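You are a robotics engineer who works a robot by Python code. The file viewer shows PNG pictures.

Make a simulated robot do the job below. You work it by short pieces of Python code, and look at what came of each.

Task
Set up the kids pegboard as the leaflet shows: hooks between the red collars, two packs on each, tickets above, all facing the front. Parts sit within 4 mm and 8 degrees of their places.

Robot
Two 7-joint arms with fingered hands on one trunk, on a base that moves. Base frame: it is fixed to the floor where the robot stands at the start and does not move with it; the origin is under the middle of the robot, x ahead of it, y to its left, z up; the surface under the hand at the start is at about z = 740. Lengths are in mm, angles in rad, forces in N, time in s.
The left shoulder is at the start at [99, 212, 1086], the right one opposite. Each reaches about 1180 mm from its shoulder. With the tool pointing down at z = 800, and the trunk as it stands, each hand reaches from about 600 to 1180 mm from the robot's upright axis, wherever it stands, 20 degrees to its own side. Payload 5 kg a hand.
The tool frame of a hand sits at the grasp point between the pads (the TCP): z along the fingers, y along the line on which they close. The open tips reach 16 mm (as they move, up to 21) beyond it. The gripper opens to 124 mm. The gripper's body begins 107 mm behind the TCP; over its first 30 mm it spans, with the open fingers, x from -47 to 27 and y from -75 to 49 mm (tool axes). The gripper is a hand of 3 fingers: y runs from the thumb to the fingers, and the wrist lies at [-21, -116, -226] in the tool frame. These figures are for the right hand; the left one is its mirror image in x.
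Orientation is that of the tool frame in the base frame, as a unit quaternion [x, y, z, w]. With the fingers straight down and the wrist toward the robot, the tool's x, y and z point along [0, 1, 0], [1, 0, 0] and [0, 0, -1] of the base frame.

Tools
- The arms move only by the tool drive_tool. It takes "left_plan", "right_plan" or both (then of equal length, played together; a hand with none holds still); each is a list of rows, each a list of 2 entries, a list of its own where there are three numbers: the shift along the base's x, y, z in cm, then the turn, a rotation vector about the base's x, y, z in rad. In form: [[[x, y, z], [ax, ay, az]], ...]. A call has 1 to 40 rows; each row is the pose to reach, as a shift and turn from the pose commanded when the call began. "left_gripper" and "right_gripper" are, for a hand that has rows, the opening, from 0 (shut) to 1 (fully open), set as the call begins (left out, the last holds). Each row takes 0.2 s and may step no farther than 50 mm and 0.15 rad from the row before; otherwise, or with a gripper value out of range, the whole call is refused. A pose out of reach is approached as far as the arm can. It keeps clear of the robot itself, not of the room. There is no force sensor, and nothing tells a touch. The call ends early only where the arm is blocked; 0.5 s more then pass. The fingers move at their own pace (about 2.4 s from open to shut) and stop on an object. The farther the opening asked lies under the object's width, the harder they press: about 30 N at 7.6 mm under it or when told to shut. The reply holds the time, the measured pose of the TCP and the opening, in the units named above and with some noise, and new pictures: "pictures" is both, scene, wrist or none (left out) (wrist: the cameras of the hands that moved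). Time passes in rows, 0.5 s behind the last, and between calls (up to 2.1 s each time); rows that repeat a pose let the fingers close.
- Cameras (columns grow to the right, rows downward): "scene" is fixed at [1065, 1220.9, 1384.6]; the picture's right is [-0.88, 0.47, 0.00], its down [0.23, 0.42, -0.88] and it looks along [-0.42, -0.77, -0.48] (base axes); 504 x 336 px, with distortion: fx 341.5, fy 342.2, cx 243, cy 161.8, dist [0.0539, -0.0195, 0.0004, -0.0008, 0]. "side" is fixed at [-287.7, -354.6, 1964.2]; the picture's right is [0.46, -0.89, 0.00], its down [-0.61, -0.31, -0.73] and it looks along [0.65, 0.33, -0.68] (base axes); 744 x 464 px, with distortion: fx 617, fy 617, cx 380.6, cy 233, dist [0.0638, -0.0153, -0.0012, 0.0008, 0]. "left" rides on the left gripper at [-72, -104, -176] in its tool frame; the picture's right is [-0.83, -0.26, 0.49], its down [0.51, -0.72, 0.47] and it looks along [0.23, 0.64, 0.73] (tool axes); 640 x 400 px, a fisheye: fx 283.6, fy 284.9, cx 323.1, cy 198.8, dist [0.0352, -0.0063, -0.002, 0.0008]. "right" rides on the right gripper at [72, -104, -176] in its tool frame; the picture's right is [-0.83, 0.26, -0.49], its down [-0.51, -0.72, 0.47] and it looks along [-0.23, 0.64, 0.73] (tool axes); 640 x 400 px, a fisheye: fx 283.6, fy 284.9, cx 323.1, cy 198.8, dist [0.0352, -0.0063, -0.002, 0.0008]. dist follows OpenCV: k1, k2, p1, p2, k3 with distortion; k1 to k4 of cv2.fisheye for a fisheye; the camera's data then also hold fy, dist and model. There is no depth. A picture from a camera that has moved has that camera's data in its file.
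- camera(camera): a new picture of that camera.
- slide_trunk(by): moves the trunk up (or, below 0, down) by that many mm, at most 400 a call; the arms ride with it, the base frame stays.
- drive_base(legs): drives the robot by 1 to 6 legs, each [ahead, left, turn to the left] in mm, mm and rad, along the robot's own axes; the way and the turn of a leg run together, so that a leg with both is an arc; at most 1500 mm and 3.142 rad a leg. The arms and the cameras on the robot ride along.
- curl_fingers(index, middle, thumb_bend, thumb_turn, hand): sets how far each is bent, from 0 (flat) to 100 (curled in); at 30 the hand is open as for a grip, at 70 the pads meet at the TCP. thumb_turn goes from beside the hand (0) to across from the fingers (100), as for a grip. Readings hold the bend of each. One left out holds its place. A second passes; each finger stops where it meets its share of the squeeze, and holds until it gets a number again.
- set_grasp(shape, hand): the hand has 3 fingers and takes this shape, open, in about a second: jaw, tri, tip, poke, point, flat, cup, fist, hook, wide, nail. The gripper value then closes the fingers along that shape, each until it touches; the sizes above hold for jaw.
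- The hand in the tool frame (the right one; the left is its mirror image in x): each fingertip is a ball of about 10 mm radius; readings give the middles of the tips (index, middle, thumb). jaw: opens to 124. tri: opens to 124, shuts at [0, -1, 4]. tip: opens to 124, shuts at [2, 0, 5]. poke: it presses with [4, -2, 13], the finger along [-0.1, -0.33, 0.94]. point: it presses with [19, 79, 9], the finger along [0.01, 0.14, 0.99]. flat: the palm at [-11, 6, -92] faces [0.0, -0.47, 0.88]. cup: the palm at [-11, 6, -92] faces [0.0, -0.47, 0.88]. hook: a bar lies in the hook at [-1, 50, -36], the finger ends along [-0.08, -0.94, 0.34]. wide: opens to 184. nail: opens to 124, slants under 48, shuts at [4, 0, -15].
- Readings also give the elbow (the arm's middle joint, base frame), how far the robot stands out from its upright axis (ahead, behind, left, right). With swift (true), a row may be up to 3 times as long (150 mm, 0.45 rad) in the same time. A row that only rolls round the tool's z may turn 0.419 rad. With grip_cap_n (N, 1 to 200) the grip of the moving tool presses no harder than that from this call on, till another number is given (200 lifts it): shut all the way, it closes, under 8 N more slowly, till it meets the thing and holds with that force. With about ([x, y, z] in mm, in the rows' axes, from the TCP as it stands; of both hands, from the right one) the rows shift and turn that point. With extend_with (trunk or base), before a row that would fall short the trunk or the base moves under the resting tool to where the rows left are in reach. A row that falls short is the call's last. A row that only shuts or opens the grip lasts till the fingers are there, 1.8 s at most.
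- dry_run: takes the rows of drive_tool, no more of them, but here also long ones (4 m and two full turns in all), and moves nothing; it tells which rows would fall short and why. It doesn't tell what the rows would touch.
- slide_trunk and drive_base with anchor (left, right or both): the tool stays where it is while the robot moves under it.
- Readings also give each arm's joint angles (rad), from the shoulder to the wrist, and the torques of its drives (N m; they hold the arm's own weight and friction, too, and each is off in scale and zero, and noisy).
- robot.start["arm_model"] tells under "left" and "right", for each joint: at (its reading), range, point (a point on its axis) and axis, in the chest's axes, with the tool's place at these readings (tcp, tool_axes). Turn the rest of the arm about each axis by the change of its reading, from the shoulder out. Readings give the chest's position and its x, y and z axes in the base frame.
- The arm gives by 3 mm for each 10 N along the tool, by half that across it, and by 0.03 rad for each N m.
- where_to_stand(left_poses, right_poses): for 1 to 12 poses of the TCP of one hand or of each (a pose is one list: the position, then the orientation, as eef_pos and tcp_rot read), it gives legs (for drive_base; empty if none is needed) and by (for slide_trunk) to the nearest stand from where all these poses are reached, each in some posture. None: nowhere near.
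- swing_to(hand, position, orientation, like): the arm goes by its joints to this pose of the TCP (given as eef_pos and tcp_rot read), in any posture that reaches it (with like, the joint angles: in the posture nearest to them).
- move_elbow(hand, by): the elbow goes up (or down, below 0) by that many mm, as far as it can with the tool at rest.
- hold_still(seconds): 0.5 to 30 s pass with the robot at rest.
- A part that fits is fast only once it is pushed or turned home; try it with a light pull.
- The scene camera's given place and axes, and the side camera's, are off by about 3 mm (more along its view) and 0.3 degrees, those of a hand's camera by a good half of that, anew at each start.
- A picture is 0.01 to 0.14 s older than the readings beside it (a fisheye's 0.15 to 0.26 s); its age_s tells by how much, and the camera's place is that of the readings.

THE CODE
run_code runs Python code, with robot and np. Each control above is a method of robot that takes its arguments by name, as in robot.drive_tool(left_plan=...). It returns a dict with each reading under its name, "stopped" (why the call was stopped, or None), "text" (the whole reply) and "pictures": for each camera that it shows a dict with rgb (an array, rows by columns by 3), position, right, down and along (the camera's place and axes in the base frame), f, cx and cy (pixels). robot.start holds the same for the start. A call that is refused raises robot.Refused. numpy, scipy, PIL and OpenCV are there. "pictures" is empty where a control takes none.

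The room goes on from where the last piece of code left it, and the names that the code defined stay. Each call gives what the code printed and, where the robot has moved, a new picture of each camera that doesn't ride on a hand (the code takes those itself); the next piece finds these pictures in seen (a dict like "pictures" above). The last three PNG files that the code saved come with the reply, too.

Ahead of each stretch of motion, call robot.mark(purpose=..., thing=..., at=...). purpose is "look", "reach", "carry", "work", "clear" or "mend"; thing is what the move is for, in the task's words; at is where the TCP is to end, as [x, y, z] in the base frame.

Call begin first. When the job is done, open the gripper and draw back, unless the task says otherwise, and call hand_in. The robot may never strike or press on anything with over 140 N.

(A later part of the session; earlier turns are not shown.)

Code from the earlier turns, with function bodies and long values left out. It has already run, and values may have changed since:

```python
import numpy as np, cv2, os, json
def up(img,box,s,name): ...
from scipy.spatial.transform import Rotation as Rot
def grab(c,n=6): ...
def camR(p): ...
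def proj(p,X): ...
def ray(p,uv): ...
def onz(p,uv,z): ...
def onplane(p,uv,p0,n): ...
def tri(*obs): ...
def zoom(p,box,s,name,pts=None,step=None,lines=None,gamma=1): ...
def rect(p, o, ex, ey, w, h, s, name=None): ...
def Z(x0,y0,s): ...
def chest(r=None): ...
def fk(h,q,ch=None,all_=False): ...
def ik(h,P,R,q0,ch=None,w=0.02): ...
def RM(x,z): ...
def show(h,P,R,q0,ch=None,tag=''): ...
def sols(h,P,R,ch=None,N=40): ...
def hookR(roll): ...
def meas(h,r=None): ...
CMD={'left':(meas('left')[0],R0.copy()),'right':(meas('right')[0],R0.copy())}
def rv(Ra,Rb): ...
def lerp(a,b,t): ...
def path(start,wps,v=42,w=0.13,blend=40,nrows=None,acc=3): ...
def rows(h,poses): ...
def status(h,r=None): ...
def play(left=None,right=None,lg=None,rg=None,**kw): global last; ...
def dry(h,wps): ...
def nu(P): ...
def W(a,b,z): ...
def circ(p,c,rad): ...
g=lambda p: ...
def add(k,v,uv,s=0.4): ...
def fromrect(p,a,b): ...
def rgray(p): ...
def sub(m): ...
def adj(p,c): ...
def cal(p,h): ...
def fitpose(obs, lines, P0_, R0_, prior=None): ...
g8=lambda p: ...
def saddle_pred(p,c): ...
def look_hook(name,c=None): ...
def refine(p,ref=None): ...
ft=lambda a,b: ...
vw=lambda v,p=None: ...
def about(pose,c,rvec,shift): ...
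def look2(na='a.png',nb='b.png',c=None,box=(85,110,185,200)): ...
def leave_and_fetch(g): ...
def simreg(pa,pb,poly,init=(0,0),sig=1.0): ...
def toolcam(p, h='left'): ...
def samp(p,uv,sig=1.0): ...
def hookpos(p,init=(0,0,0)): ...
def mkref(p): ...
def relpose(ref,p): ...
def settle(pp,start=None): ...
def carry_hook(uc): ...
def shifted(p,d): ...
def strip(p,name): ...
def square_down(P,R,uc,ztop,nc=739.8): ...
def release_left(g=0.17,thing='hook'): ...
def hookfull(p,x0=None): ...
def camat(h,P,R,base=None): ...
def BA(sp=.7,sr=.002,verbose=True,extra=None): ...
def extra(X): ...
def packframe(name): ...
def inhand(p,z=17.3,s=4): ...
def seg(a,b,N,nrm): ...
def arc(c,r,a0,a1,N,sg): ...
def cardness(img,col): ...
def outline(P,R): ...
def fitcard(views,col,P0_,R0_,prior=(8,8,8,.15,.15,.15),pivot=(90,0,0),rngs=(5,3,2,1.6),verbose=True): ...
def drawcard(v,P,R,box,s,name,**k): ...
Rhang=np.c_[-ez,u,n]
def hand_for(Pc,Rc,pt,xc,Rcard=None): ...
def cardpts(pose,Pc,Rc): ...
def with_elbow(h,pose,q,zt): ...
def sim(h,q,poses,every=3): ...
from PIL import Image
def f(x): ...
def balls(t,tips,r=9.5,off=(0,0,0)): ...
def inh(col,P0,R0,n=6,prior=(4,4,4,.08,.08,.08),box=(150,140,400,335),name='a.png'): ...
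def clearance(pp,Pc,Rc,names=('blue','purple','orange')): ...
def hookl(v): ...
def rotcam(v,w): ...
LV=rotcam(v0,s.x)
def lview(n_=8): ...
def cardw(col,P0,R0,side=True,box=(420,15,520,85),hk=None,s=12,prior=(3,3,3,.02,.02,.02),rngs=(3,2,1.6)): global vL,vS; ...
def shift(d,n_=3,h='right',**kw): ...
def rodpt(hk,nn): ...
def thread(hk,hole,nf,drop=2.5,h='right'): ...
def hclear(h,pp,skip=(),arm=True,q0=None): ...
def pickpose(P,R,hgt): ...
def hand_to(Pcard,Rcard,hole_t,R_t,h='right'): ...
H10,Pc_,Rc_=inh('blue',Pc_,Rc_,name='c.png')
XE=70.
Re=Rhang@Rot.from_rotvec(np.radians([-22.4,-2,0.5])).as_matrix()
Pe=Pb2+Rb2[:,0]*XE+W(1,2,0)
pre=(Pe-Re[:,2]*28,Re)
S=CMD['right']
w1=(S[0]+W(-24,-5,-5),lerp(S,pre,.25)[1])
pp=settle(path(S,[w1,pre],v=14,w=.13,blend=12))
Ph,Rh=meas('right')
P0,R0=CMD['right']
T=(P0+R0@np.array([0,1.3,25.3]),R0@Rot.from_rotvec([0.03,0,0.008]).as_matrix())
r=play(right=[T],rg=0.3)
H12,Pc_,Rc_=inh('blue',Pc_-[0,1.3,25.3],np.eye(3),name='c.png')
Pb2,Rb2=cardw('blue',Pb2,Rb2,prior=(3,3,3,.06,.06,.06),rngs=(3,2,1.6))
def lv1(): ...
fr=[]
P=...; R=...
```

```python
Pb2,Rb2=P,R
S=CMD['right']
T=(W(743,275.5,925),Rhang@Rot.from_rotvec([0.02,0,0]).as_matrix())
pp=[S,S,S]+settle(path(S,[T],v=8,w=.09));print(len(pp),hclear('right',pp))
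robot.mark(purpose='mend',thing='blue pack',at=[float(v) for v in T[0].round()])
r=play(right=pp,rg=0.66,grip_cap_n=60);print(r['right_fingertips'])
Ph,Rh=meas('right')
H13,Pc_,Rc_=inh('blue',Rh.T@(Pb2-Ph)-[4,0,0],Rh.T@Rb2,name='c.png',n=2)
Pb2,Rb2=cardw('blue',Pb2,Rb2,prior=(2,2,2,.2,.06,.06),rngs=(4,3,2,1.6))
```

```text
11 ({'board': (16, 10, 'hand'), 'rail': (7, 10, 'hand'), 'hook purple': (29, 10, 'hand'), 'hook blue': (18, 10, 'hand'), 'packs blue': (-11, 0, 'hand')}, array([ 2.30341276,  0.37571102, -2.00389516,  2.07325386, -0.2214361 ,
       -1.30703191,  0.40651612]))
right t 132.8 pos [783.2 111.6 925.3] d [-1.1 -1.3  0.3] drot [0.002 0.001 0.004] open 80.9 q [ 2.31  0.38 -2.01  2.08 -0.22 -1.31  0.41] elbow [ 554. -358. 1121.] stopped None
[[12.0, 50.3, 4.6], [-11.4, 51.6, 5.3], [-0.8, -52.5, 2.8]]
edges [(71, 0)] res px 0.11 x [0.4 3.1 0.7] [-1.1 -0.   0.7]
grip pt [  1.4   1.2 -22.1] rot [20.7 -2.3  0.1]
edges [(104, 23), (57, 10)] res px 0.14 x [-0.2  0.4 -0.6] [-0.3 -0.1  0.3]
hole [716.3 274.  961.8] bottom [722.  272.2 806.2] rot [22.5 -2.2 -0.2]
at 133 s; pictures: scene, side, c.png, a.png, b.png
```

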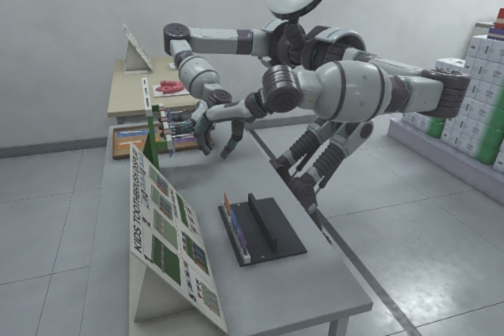

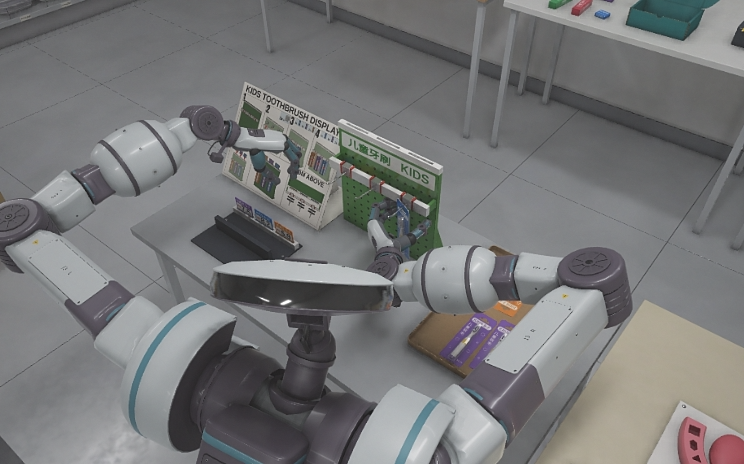

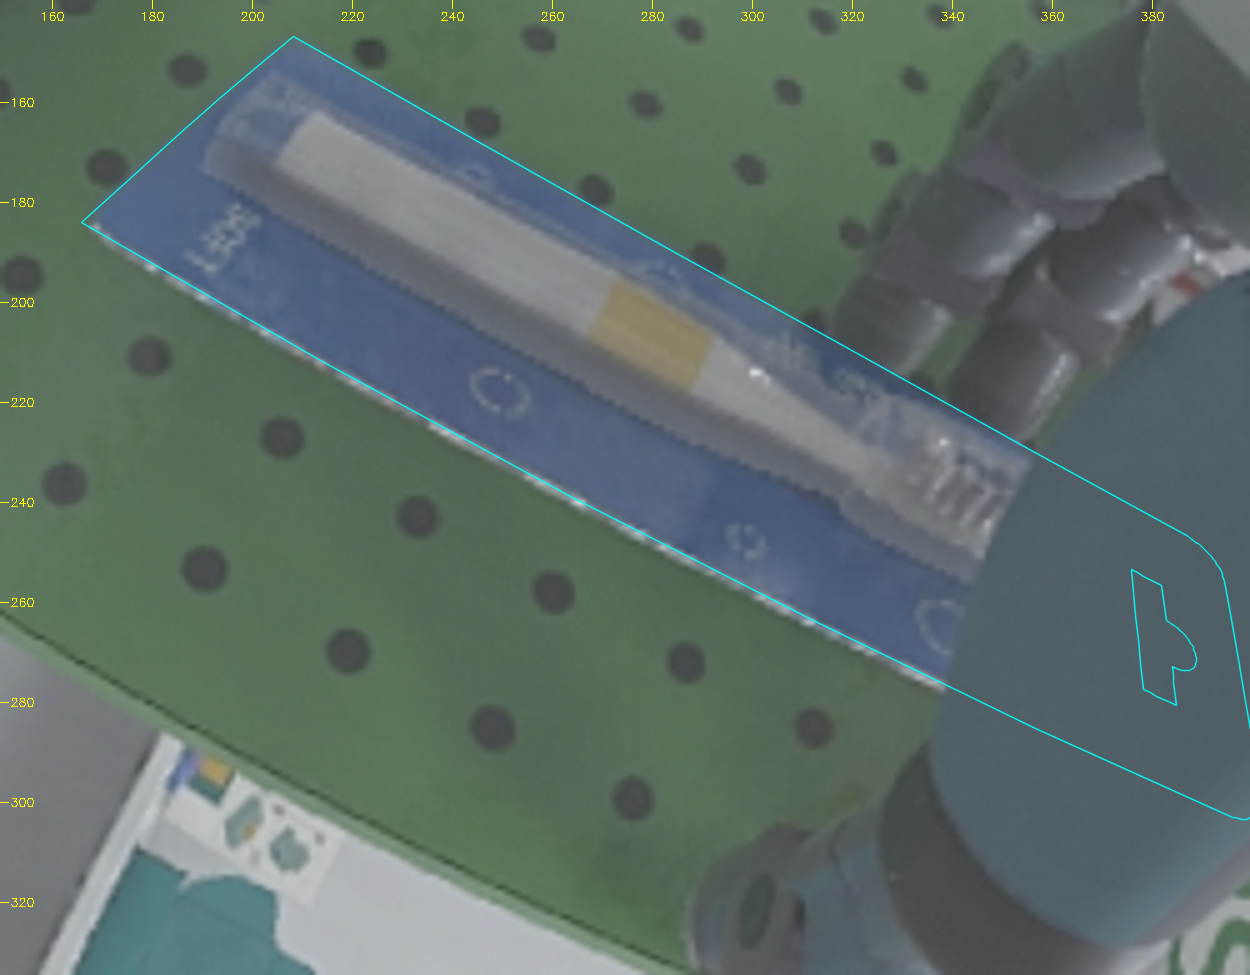

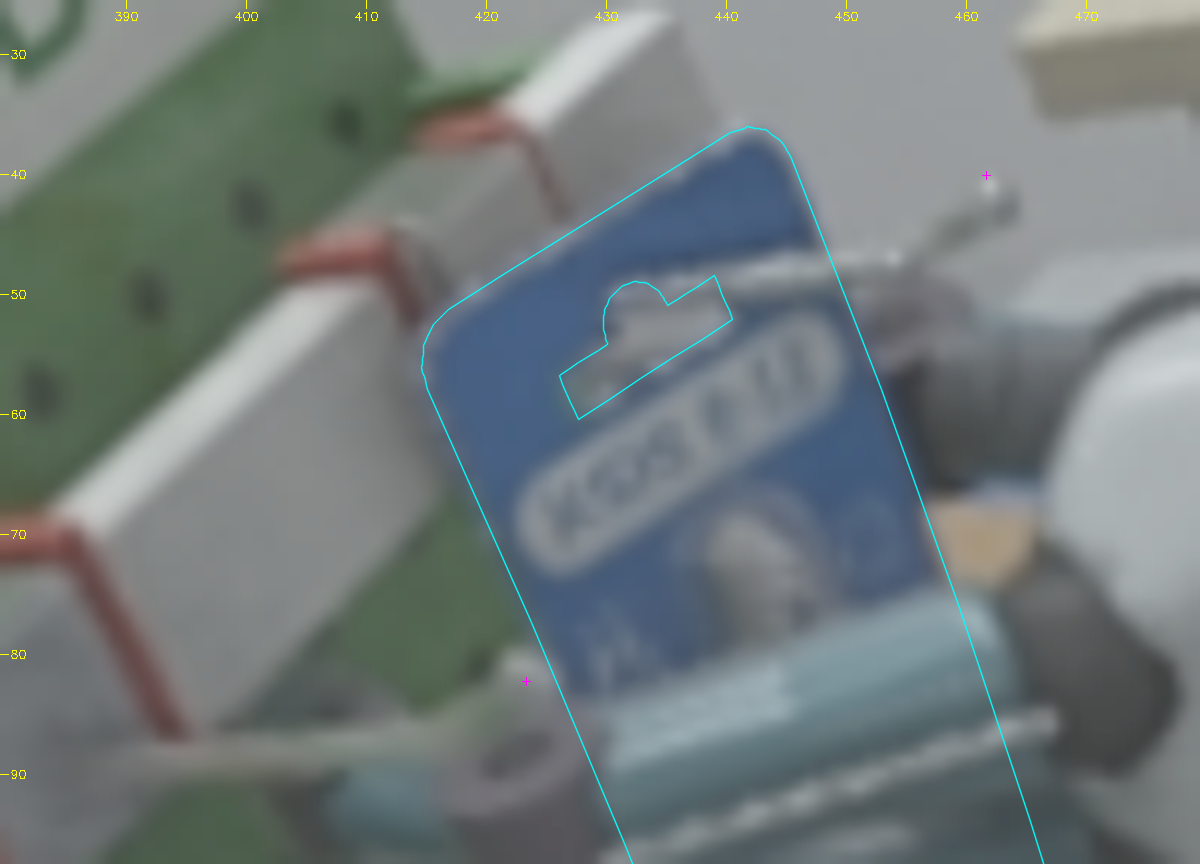

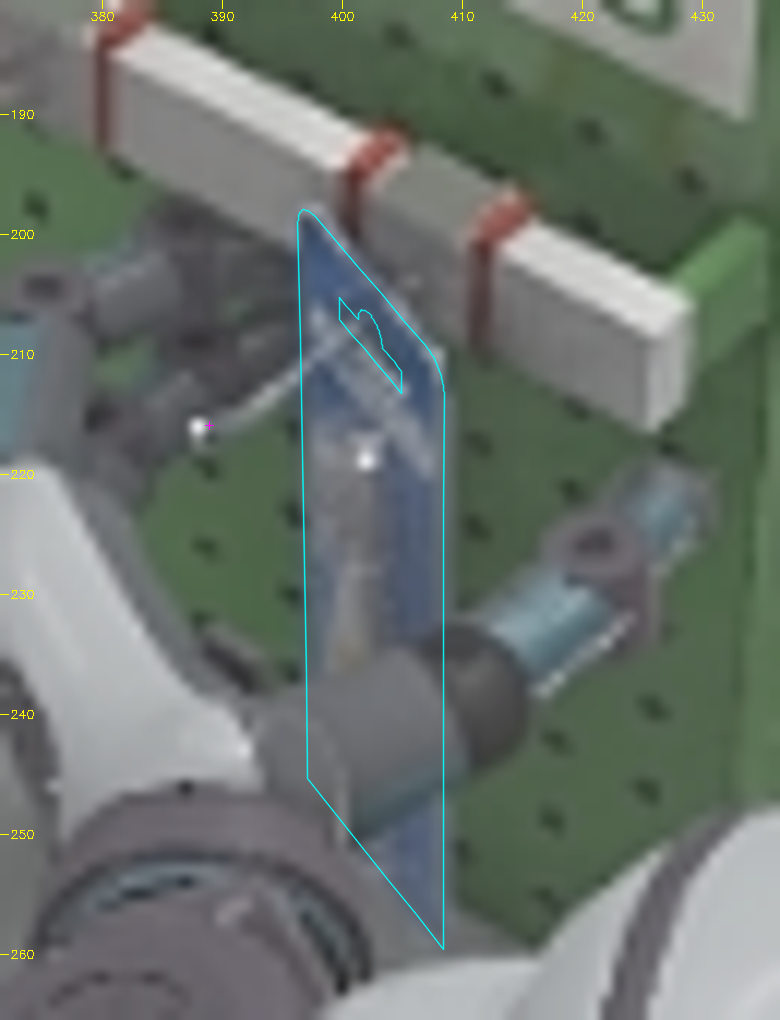

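```python
S=CMD['right'];T=(S[0]+W(-15,1,0),S[1])
pp=[S]*2+settle(path(S,[T],nrows=7,acc=2))
r=play(right=pp,rg=0.39,grip_cap_n=5);print(r['right_fingertips'])
def track(col,P,R,n_=3,name='a.png',prior=(1.5,1.5,1.5,.3,.15,.06)):
    v=lview(n_)
    P,R=fitcard([v],col,P,R,prior=prior,pivot=(12,0,0),rngs=(7,5,3,2,1.6))
    print('hole',nu(P+R[:,0]*16.3),'pivot',nu(P+R[:,0]*9.3),'rot',np.degrees(Rot.from_matrix(Rhang.T@R).as_rotvec()).round(1))
    c=proj(v,(P+R[:,0]*70)[None])[0];zoom(v,(c[0]-65,c[1]-70,c[0]+65,c[1]+80),7,name,lines=[proj(v,L) for L in outline(P,R)],gamma=.7)
    return P,R
def cardat(hole,rot): 
    R=Rhang@Rot.from_rotvec(np.radians(rot)).as_matrix();return hole-R[:,0]*16.3,R
Pb3,Rb3=track('blue',*cardat(W(716.5,274,961.7),(8,-2,0)))
Ph,Rh=meas('right')
H13,Pc_,Rc_=inh('blue',Rh.T@(Pb3-Ph)-[4,0,0],Rh.T@Rb3,name='c.png',n=2)
sd=grab('side',3);zoom(sd,(360,185,435,270),12,'b.png',gamma=.8)
```

```text
right t 136.1 pos [768.2 116.7 924.6] d [-1.7 -0.4 -0.4] drot [0.002 0.001 0.004] open 48.4 q [ 2.31  0.36 -2.01  2.1  -0.21 -1.34  0.41] elbow [ 557. -351. 1125.] stopped None
[[12.8, 34.4, 4.6], [-11.8, 34.0, 4.9], [0.6, -35.0, 3.8]]
edges [(91, 15)] res px 0.13 x [ 0.5 -0.3  0.6] [ 9.3  0.2 -1.8]
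hole [717.  273.5 961.2] pivot [716.9 273.7 968.2] rot [17.3 -1.7 -1.6]
edges [(71, 0)] res px 0.1 x [-0.7  1.6 -2. ] [-0.6  0.2  0.1]
grip pt [-0.1 -1.6 -9.7] rot [15.8 -1.7 -1.5]
at 136 s; pictures: scene, side, a.png, c.png, b.png
```

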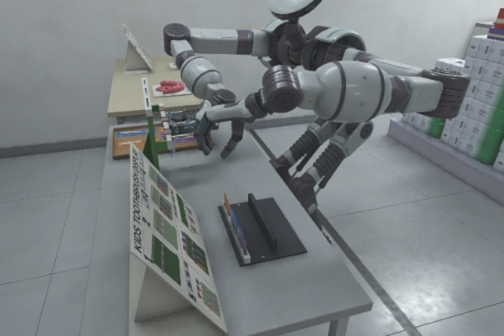

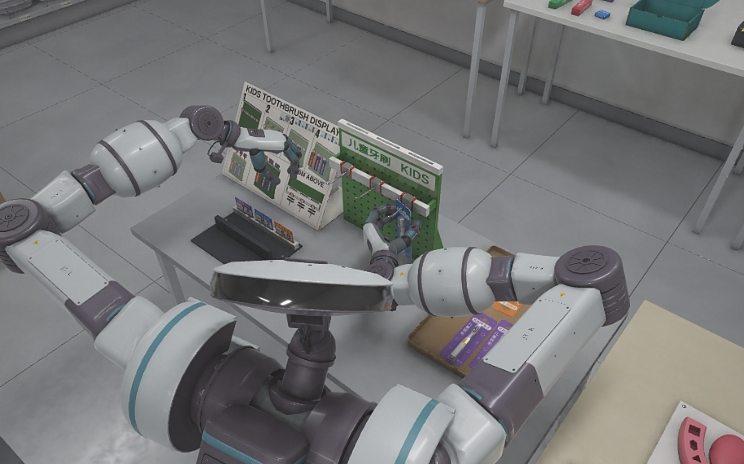

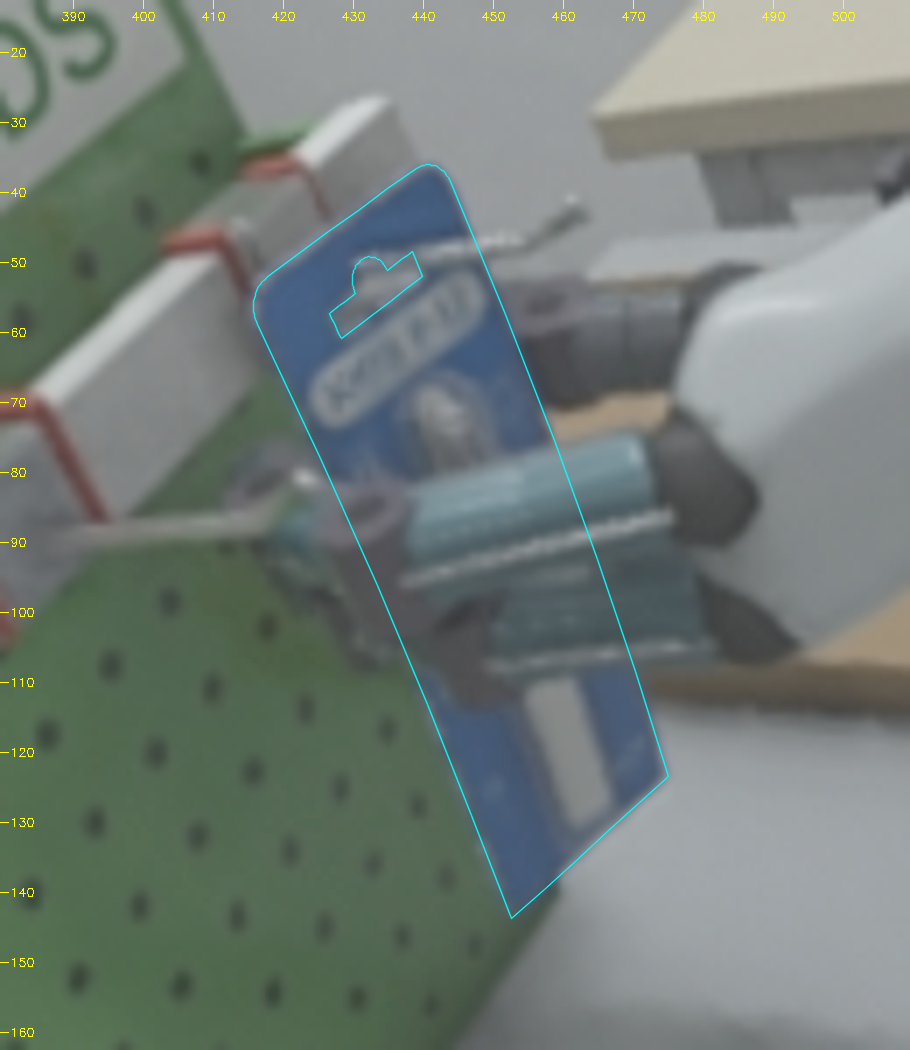

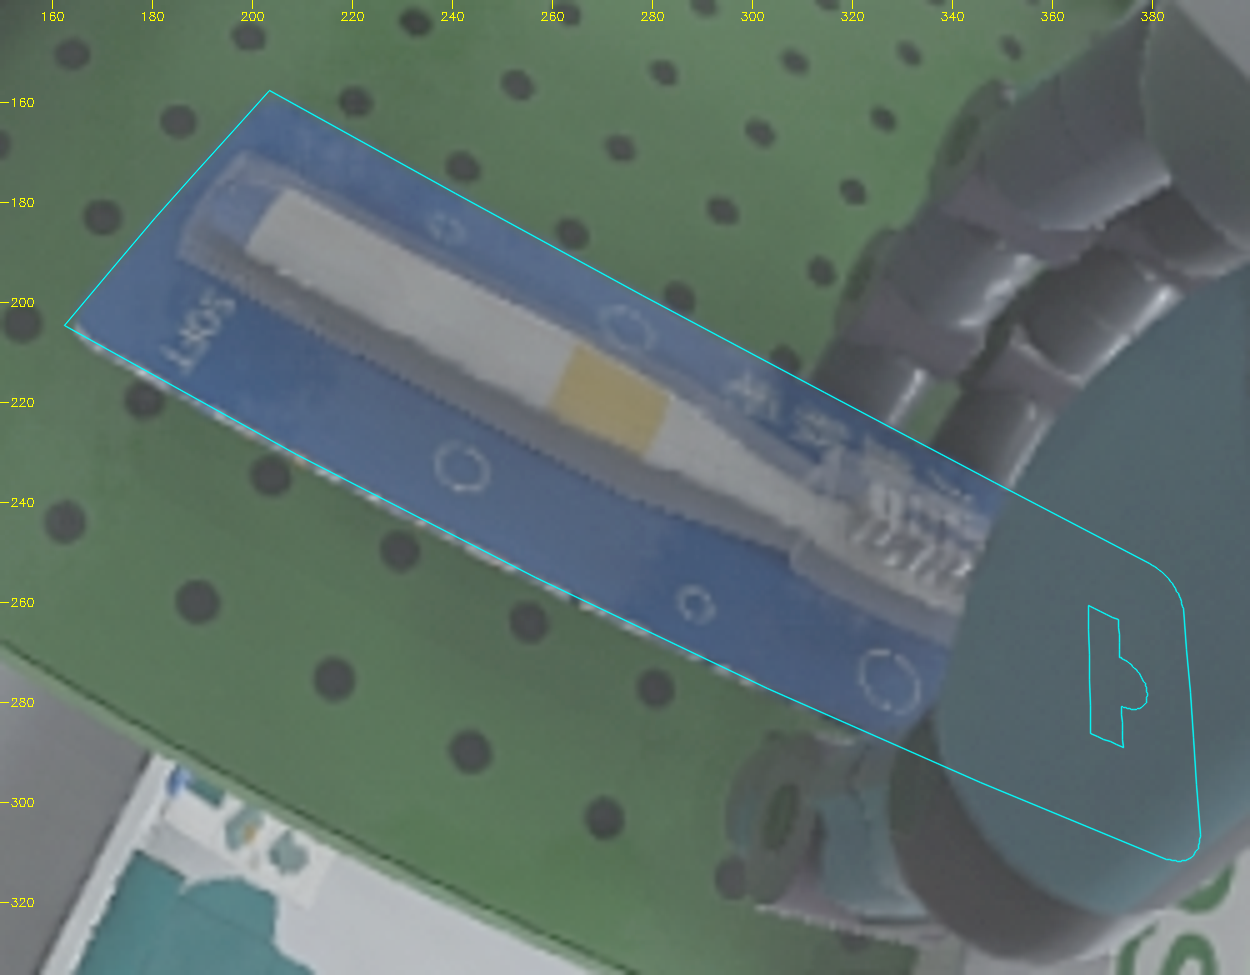

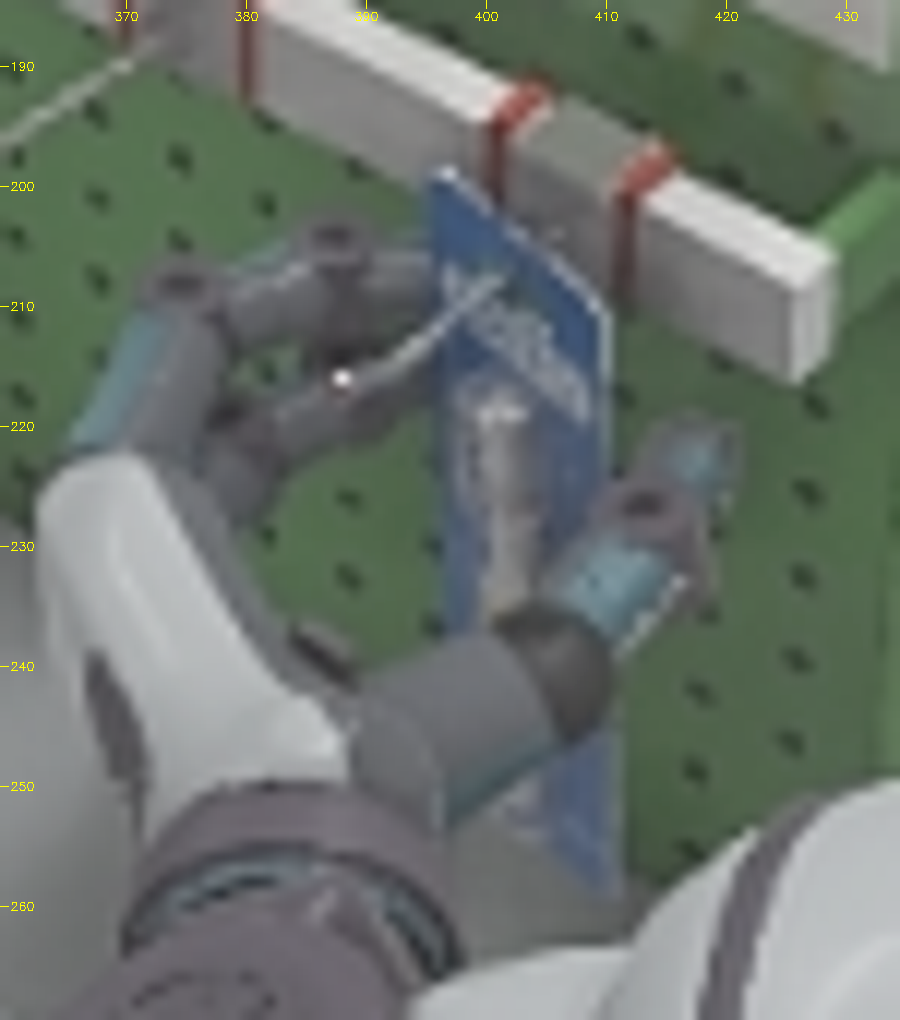

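```python
S=CMD['right'];T=(S[0]+W(-16,0,0),Rhang@Rot.from_rotvec([-0.05,0,0]).as_matrix())
r=play(right=settle(path(S,[T],nrows=8,acc=2)));print(r['right_fingertips'])
Ph,Rh=meas('right')
H13,Pc_,Rc_=inh('blue',*(lambda R:(np.array([0,-1,-5.])-R[:,0]*57.5,R))(Rot.from_rotvec(np.radians([4,8,0])).as_matrix()),name='c.png',n=2,prior=(4,4,4,.15,.15,.08))
Pb3,Rb3=track('blue',Ph+Rh@(Pc_+[4,0,0]),Rh@Rc_,prior=(2,2,2,.1,.05,.05))
sd=grab('side',3);zoom(sd,(360,185,435,270),12,'b.png',gamma=.8)
```

```text
right t 138.1 pos [754.  119.6 924. ] d [-0.2 -0.8 -1. ] drot [ 0.     0.001 -0.005] open 48.4 q [ 2.31  0.39 -2.02  2.14 -0.25 -1.3   0.41] elbow [ 553. -365. 1123.] stopped None
[[12.8, 34.4, 4.6], [-11.8, 34.0, 4.9], [0.6, -35.0, 3.8]]
edges [(78, 0)] res px 0.08 x [1.9 5.8 2.8] [ 0.6 -0.8  1.1]
grip pt [ 2.3  4.6 -2.1] rot [4.6 7.1 1.1]
edges [(99, 22)] res px 0.16 x [-1.7 -9.  -4.8] [ 3.8  0.6 -0.2]
hole [709.9 270.5 960.7] pivot [710.8 270.4 967.6] rot [5.8 7.8 0.4]
at 138 s; pictures: scene, side, c.png, a.png, b.png
```

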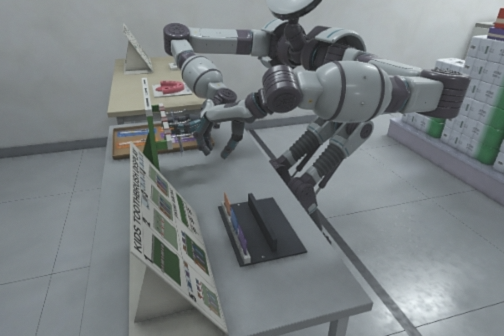

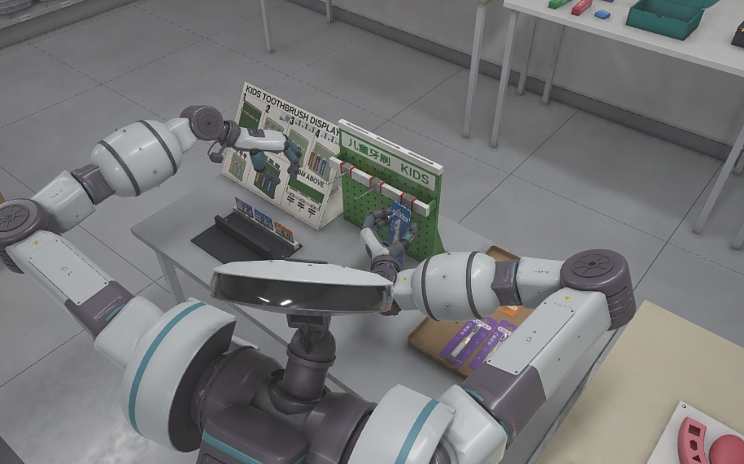

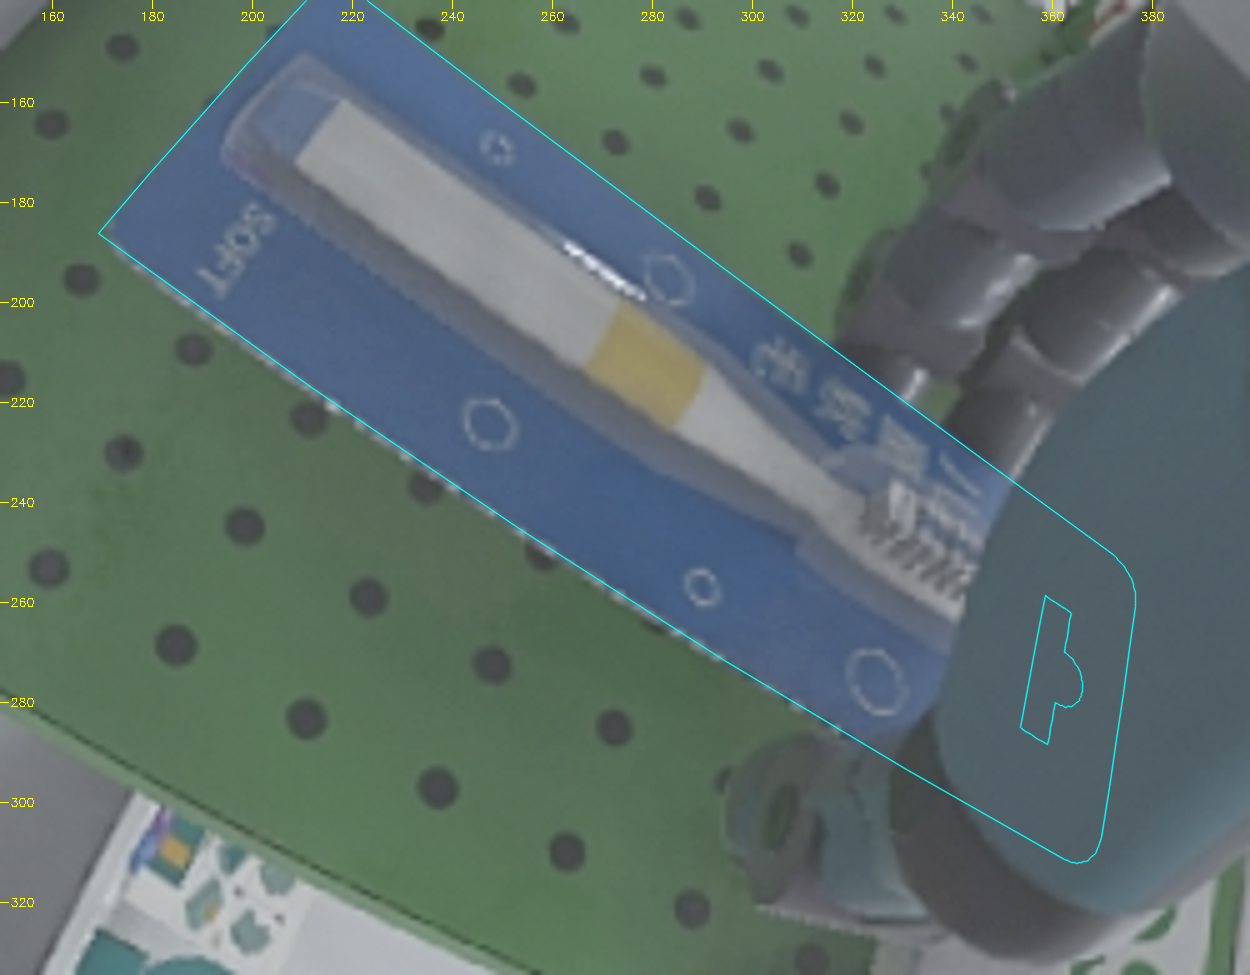

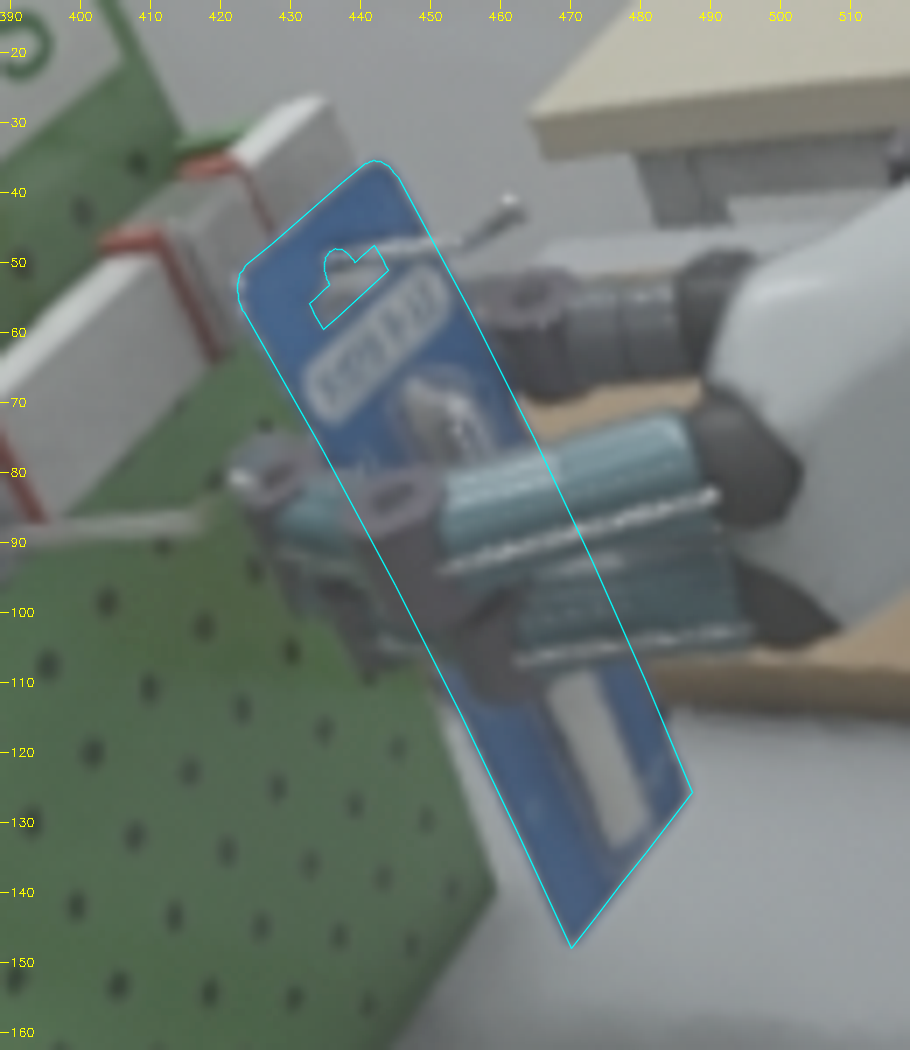

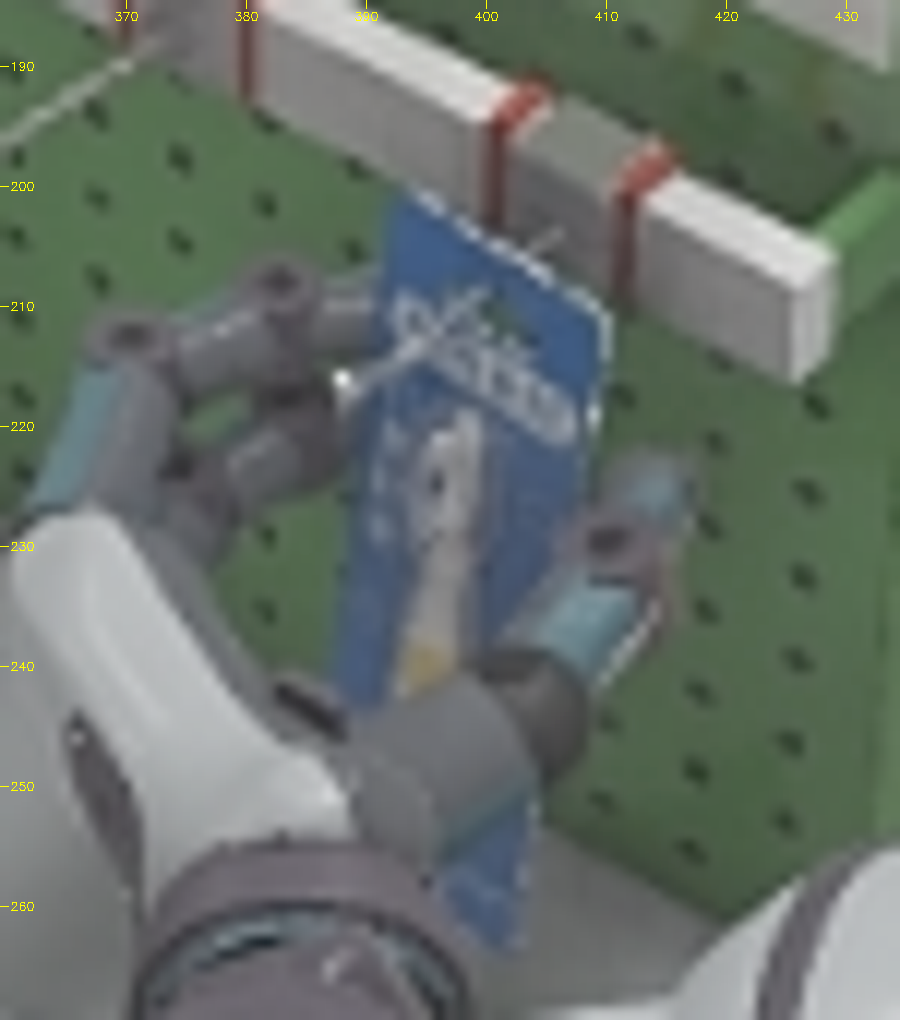

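```python
S=CMD['right'];T=(S[0]+W(13,0,0),S[1])
r=play(right=settle(path(S,[T],nrows=6,acc=2)))
Pb3,Rb3=cardw('blue',*cardat(W(709,274,961.7),(2,-2,0)),prior=(3,2,2,.15,.06,.06),rngs=(6,4,3,2,1.6))
Ph,Rh=meas('right')
H13,Pc_,Rc_=inh('blue',Rh.T@(Pb3-Ph)-[4,0,0],Rh.T@Rb3,name='c.png',n=3)
print('right cam says',nu(Ph+Rh@(Pc_+Rc_[:,0]*16.3+[4,0,0])),np.degrees(Rot.from_matrix(Rhang.T@Rh@Rc_).as_rotvec()).round(1))
```

```text
right t 139.7 pos [766.1 116.6 923.8] d [-0.9 -1.1 -1.2] drot [ 0.     0.001 -0.005] open 48.4 q [ 2.31  0.39 -2.02  2.12 -0.26 -1.27  0.42] elbow [ 551. -367. 1122.] stopped None
edges [(79, 9), (72, 10)] res px 0.12 x [ 0.1 -0.4  0.2] [ 2.8 -0.3  0.2]
hole [708.9 273.5 961.6] bottom [715.3 273.9 806. ] rot [ 4.8 -2.4  0.3]
edges [(72, 0)] res px 0.07 x [-0.1  1.3 -0.6] [-0.4  0.9  0.6]
grip pt [ -0.6   0.3 -14.3] rot [ 6.9 -1.6  0.9]
right cam says [709.  274.4 961.6] [ 4.3 -1.5  0.9]
at 140 s; pictures: scene, side, a.png, b.png, c.png
```

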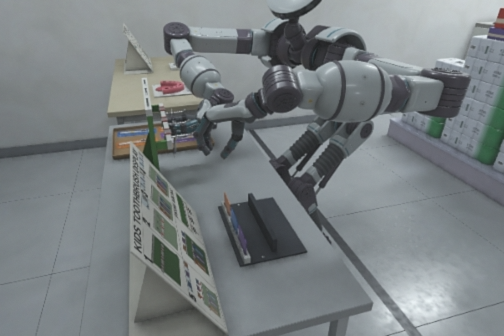

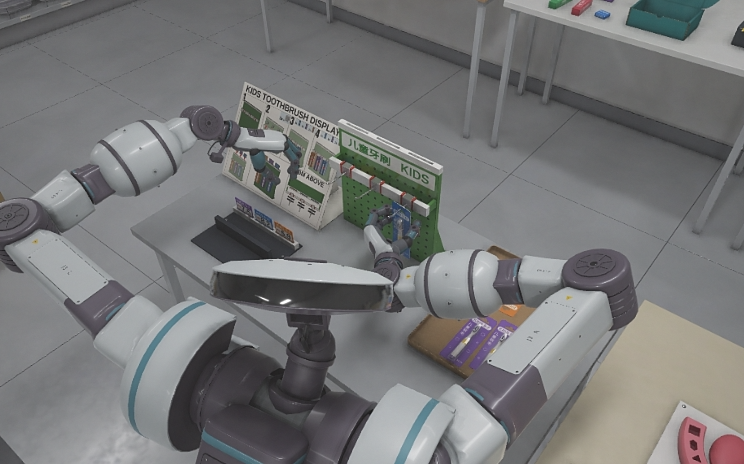

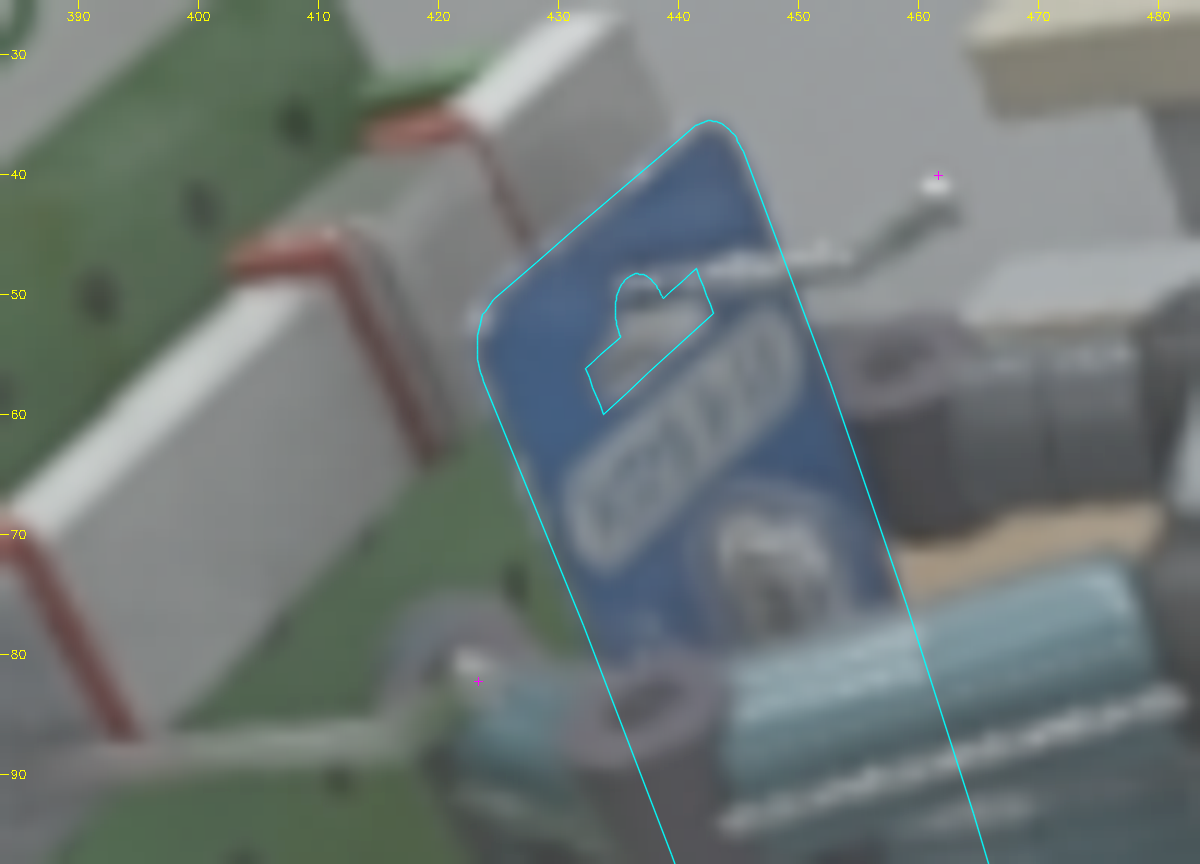

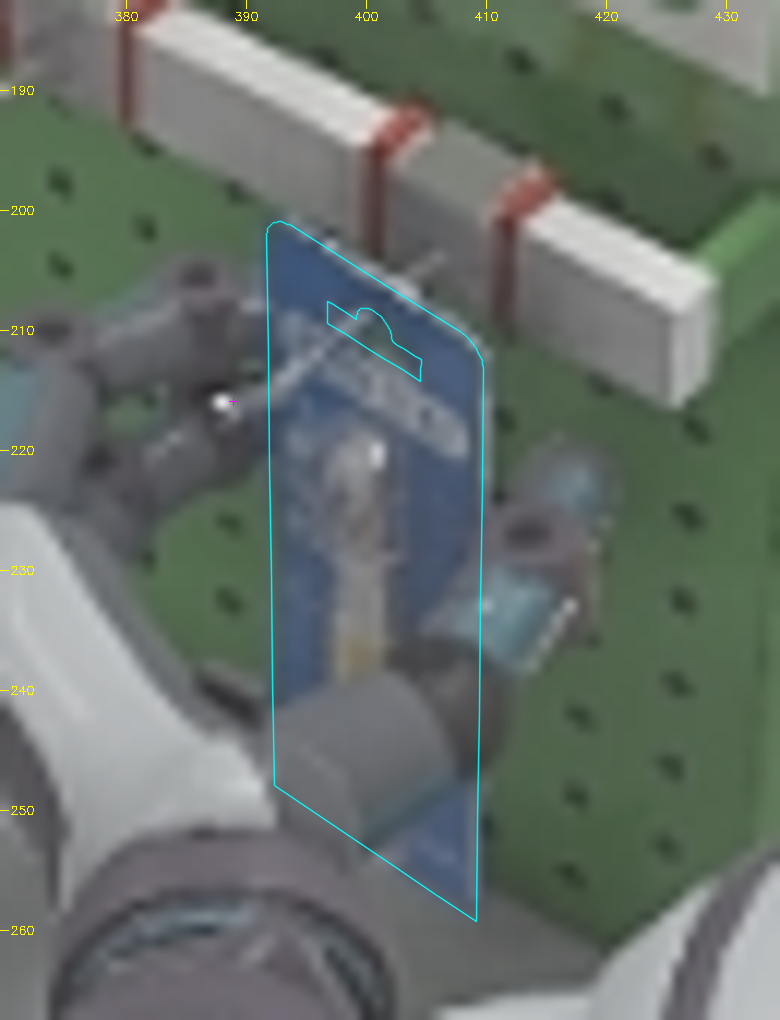

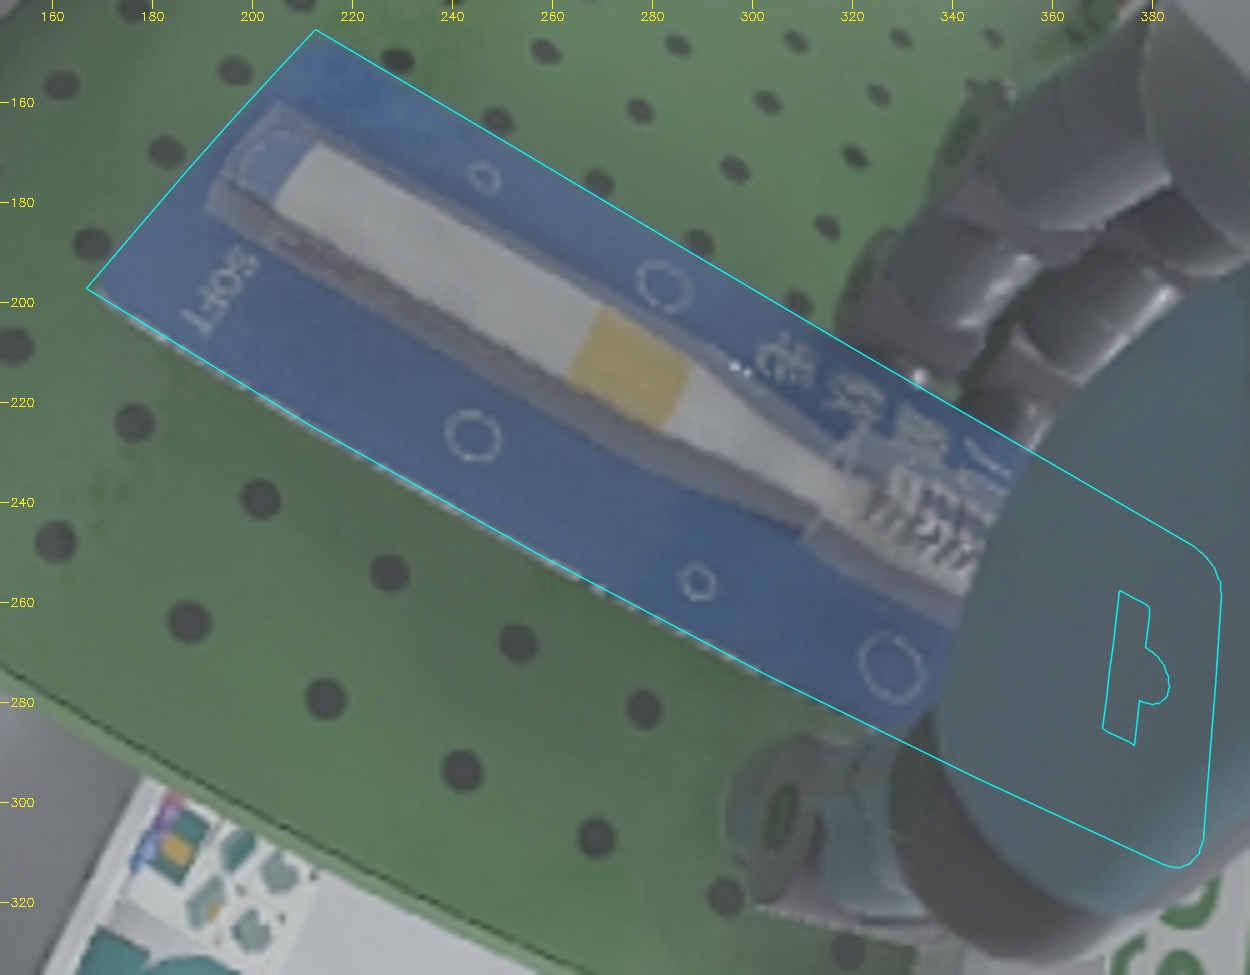

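```python
S=CMD['right']
Rp=Rhang@Rot.from_rotvec([-0.03,-0.035,0]).as_matrix()
w1=(W(703,276,927),Rp);T=(W(684,275.5,956),Rp)
robot.mark(purpose='mend',thing='blue pack',at=[float(v) for v in W(698,275.5,957).round()])
r=play(right=[S]*3+path(S,[w1,T],v=14,blend=10),rg=0.62,grip_cap_n=60)
S=CMD['right'];T=(W(695,275.5,957),Rp)
r=play(right=[S]*3+settle(path(S,[T],nrows=5,acc=2)),rg=0.22);print(r['right_fingertips'])
Pb3,Rb3=cardw('blue',Pb3,Rb3,prior=(3,2,2,.15,.06,.06),rngs=(6,4,3,2,1.6))
Ph,Rh=meas('right')
H13,Pc_,Rc_=inh('blue',Rh.T@(Pb3-Ph)-[4,0,0],Rh.T@Rb3,name='c.png',n=3,box=(110,120,370,320))
print('right cam says',nu(Ph+Rh@(Pc_+Rc_[:,0]*16.3+[4,0,0])),np.degrees(Rot.from_matrix(Rhang.T@Rh@Rc_).as_rotvec()).round(1))
```

```text
right t 143.0 pos [725.1 125.9 955.3] d [-1.6  0.6 -0.7] drot [-0.004  0.004  0.001] open 76.1 q [ 2.35  0.37 -2.    2.21 -0.21 -1.39  0.37] elbow [ 556. -354. 1138.] stopped None
right t 146.2 pos [736.3 121.9 958. ] d [-1.1 -1.1  1. ] drot [-0.005  0.003  0.001] open 29.0 q [ 2.35  0.38 -1.99  2.19 -0.21 -1.36  0.37] elbow [ 552. -358. 1137.] stopped None
[[12.6, 23.3, 4.9], [-12.5, 23.5, 5.5], [-0.1, -24.2, 3.4]]
edges [(41, 0), (49, 4)] res px 0.16 x [0.4 1.1 3.4] [-6.9 -1.2  1.4]
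hole [711.5 273.4 961.2] bottom [721.3 277.4 805.9] rot [-2.1 -3.6  1.4]
edges [(96, 8)] res px 0.11 x [-2.4 -0.  -1.2] [ 0.7  0.7 -0.8]
grip pt [32.1 -0.3 17.5] rot [ 0.4 -1.1  0.9]
right cam says [710.7 273.8 963.6] [-1.4 -3.   0.7]
at 146 s; pictures: scene, side, a.png, b.png, c.png
```

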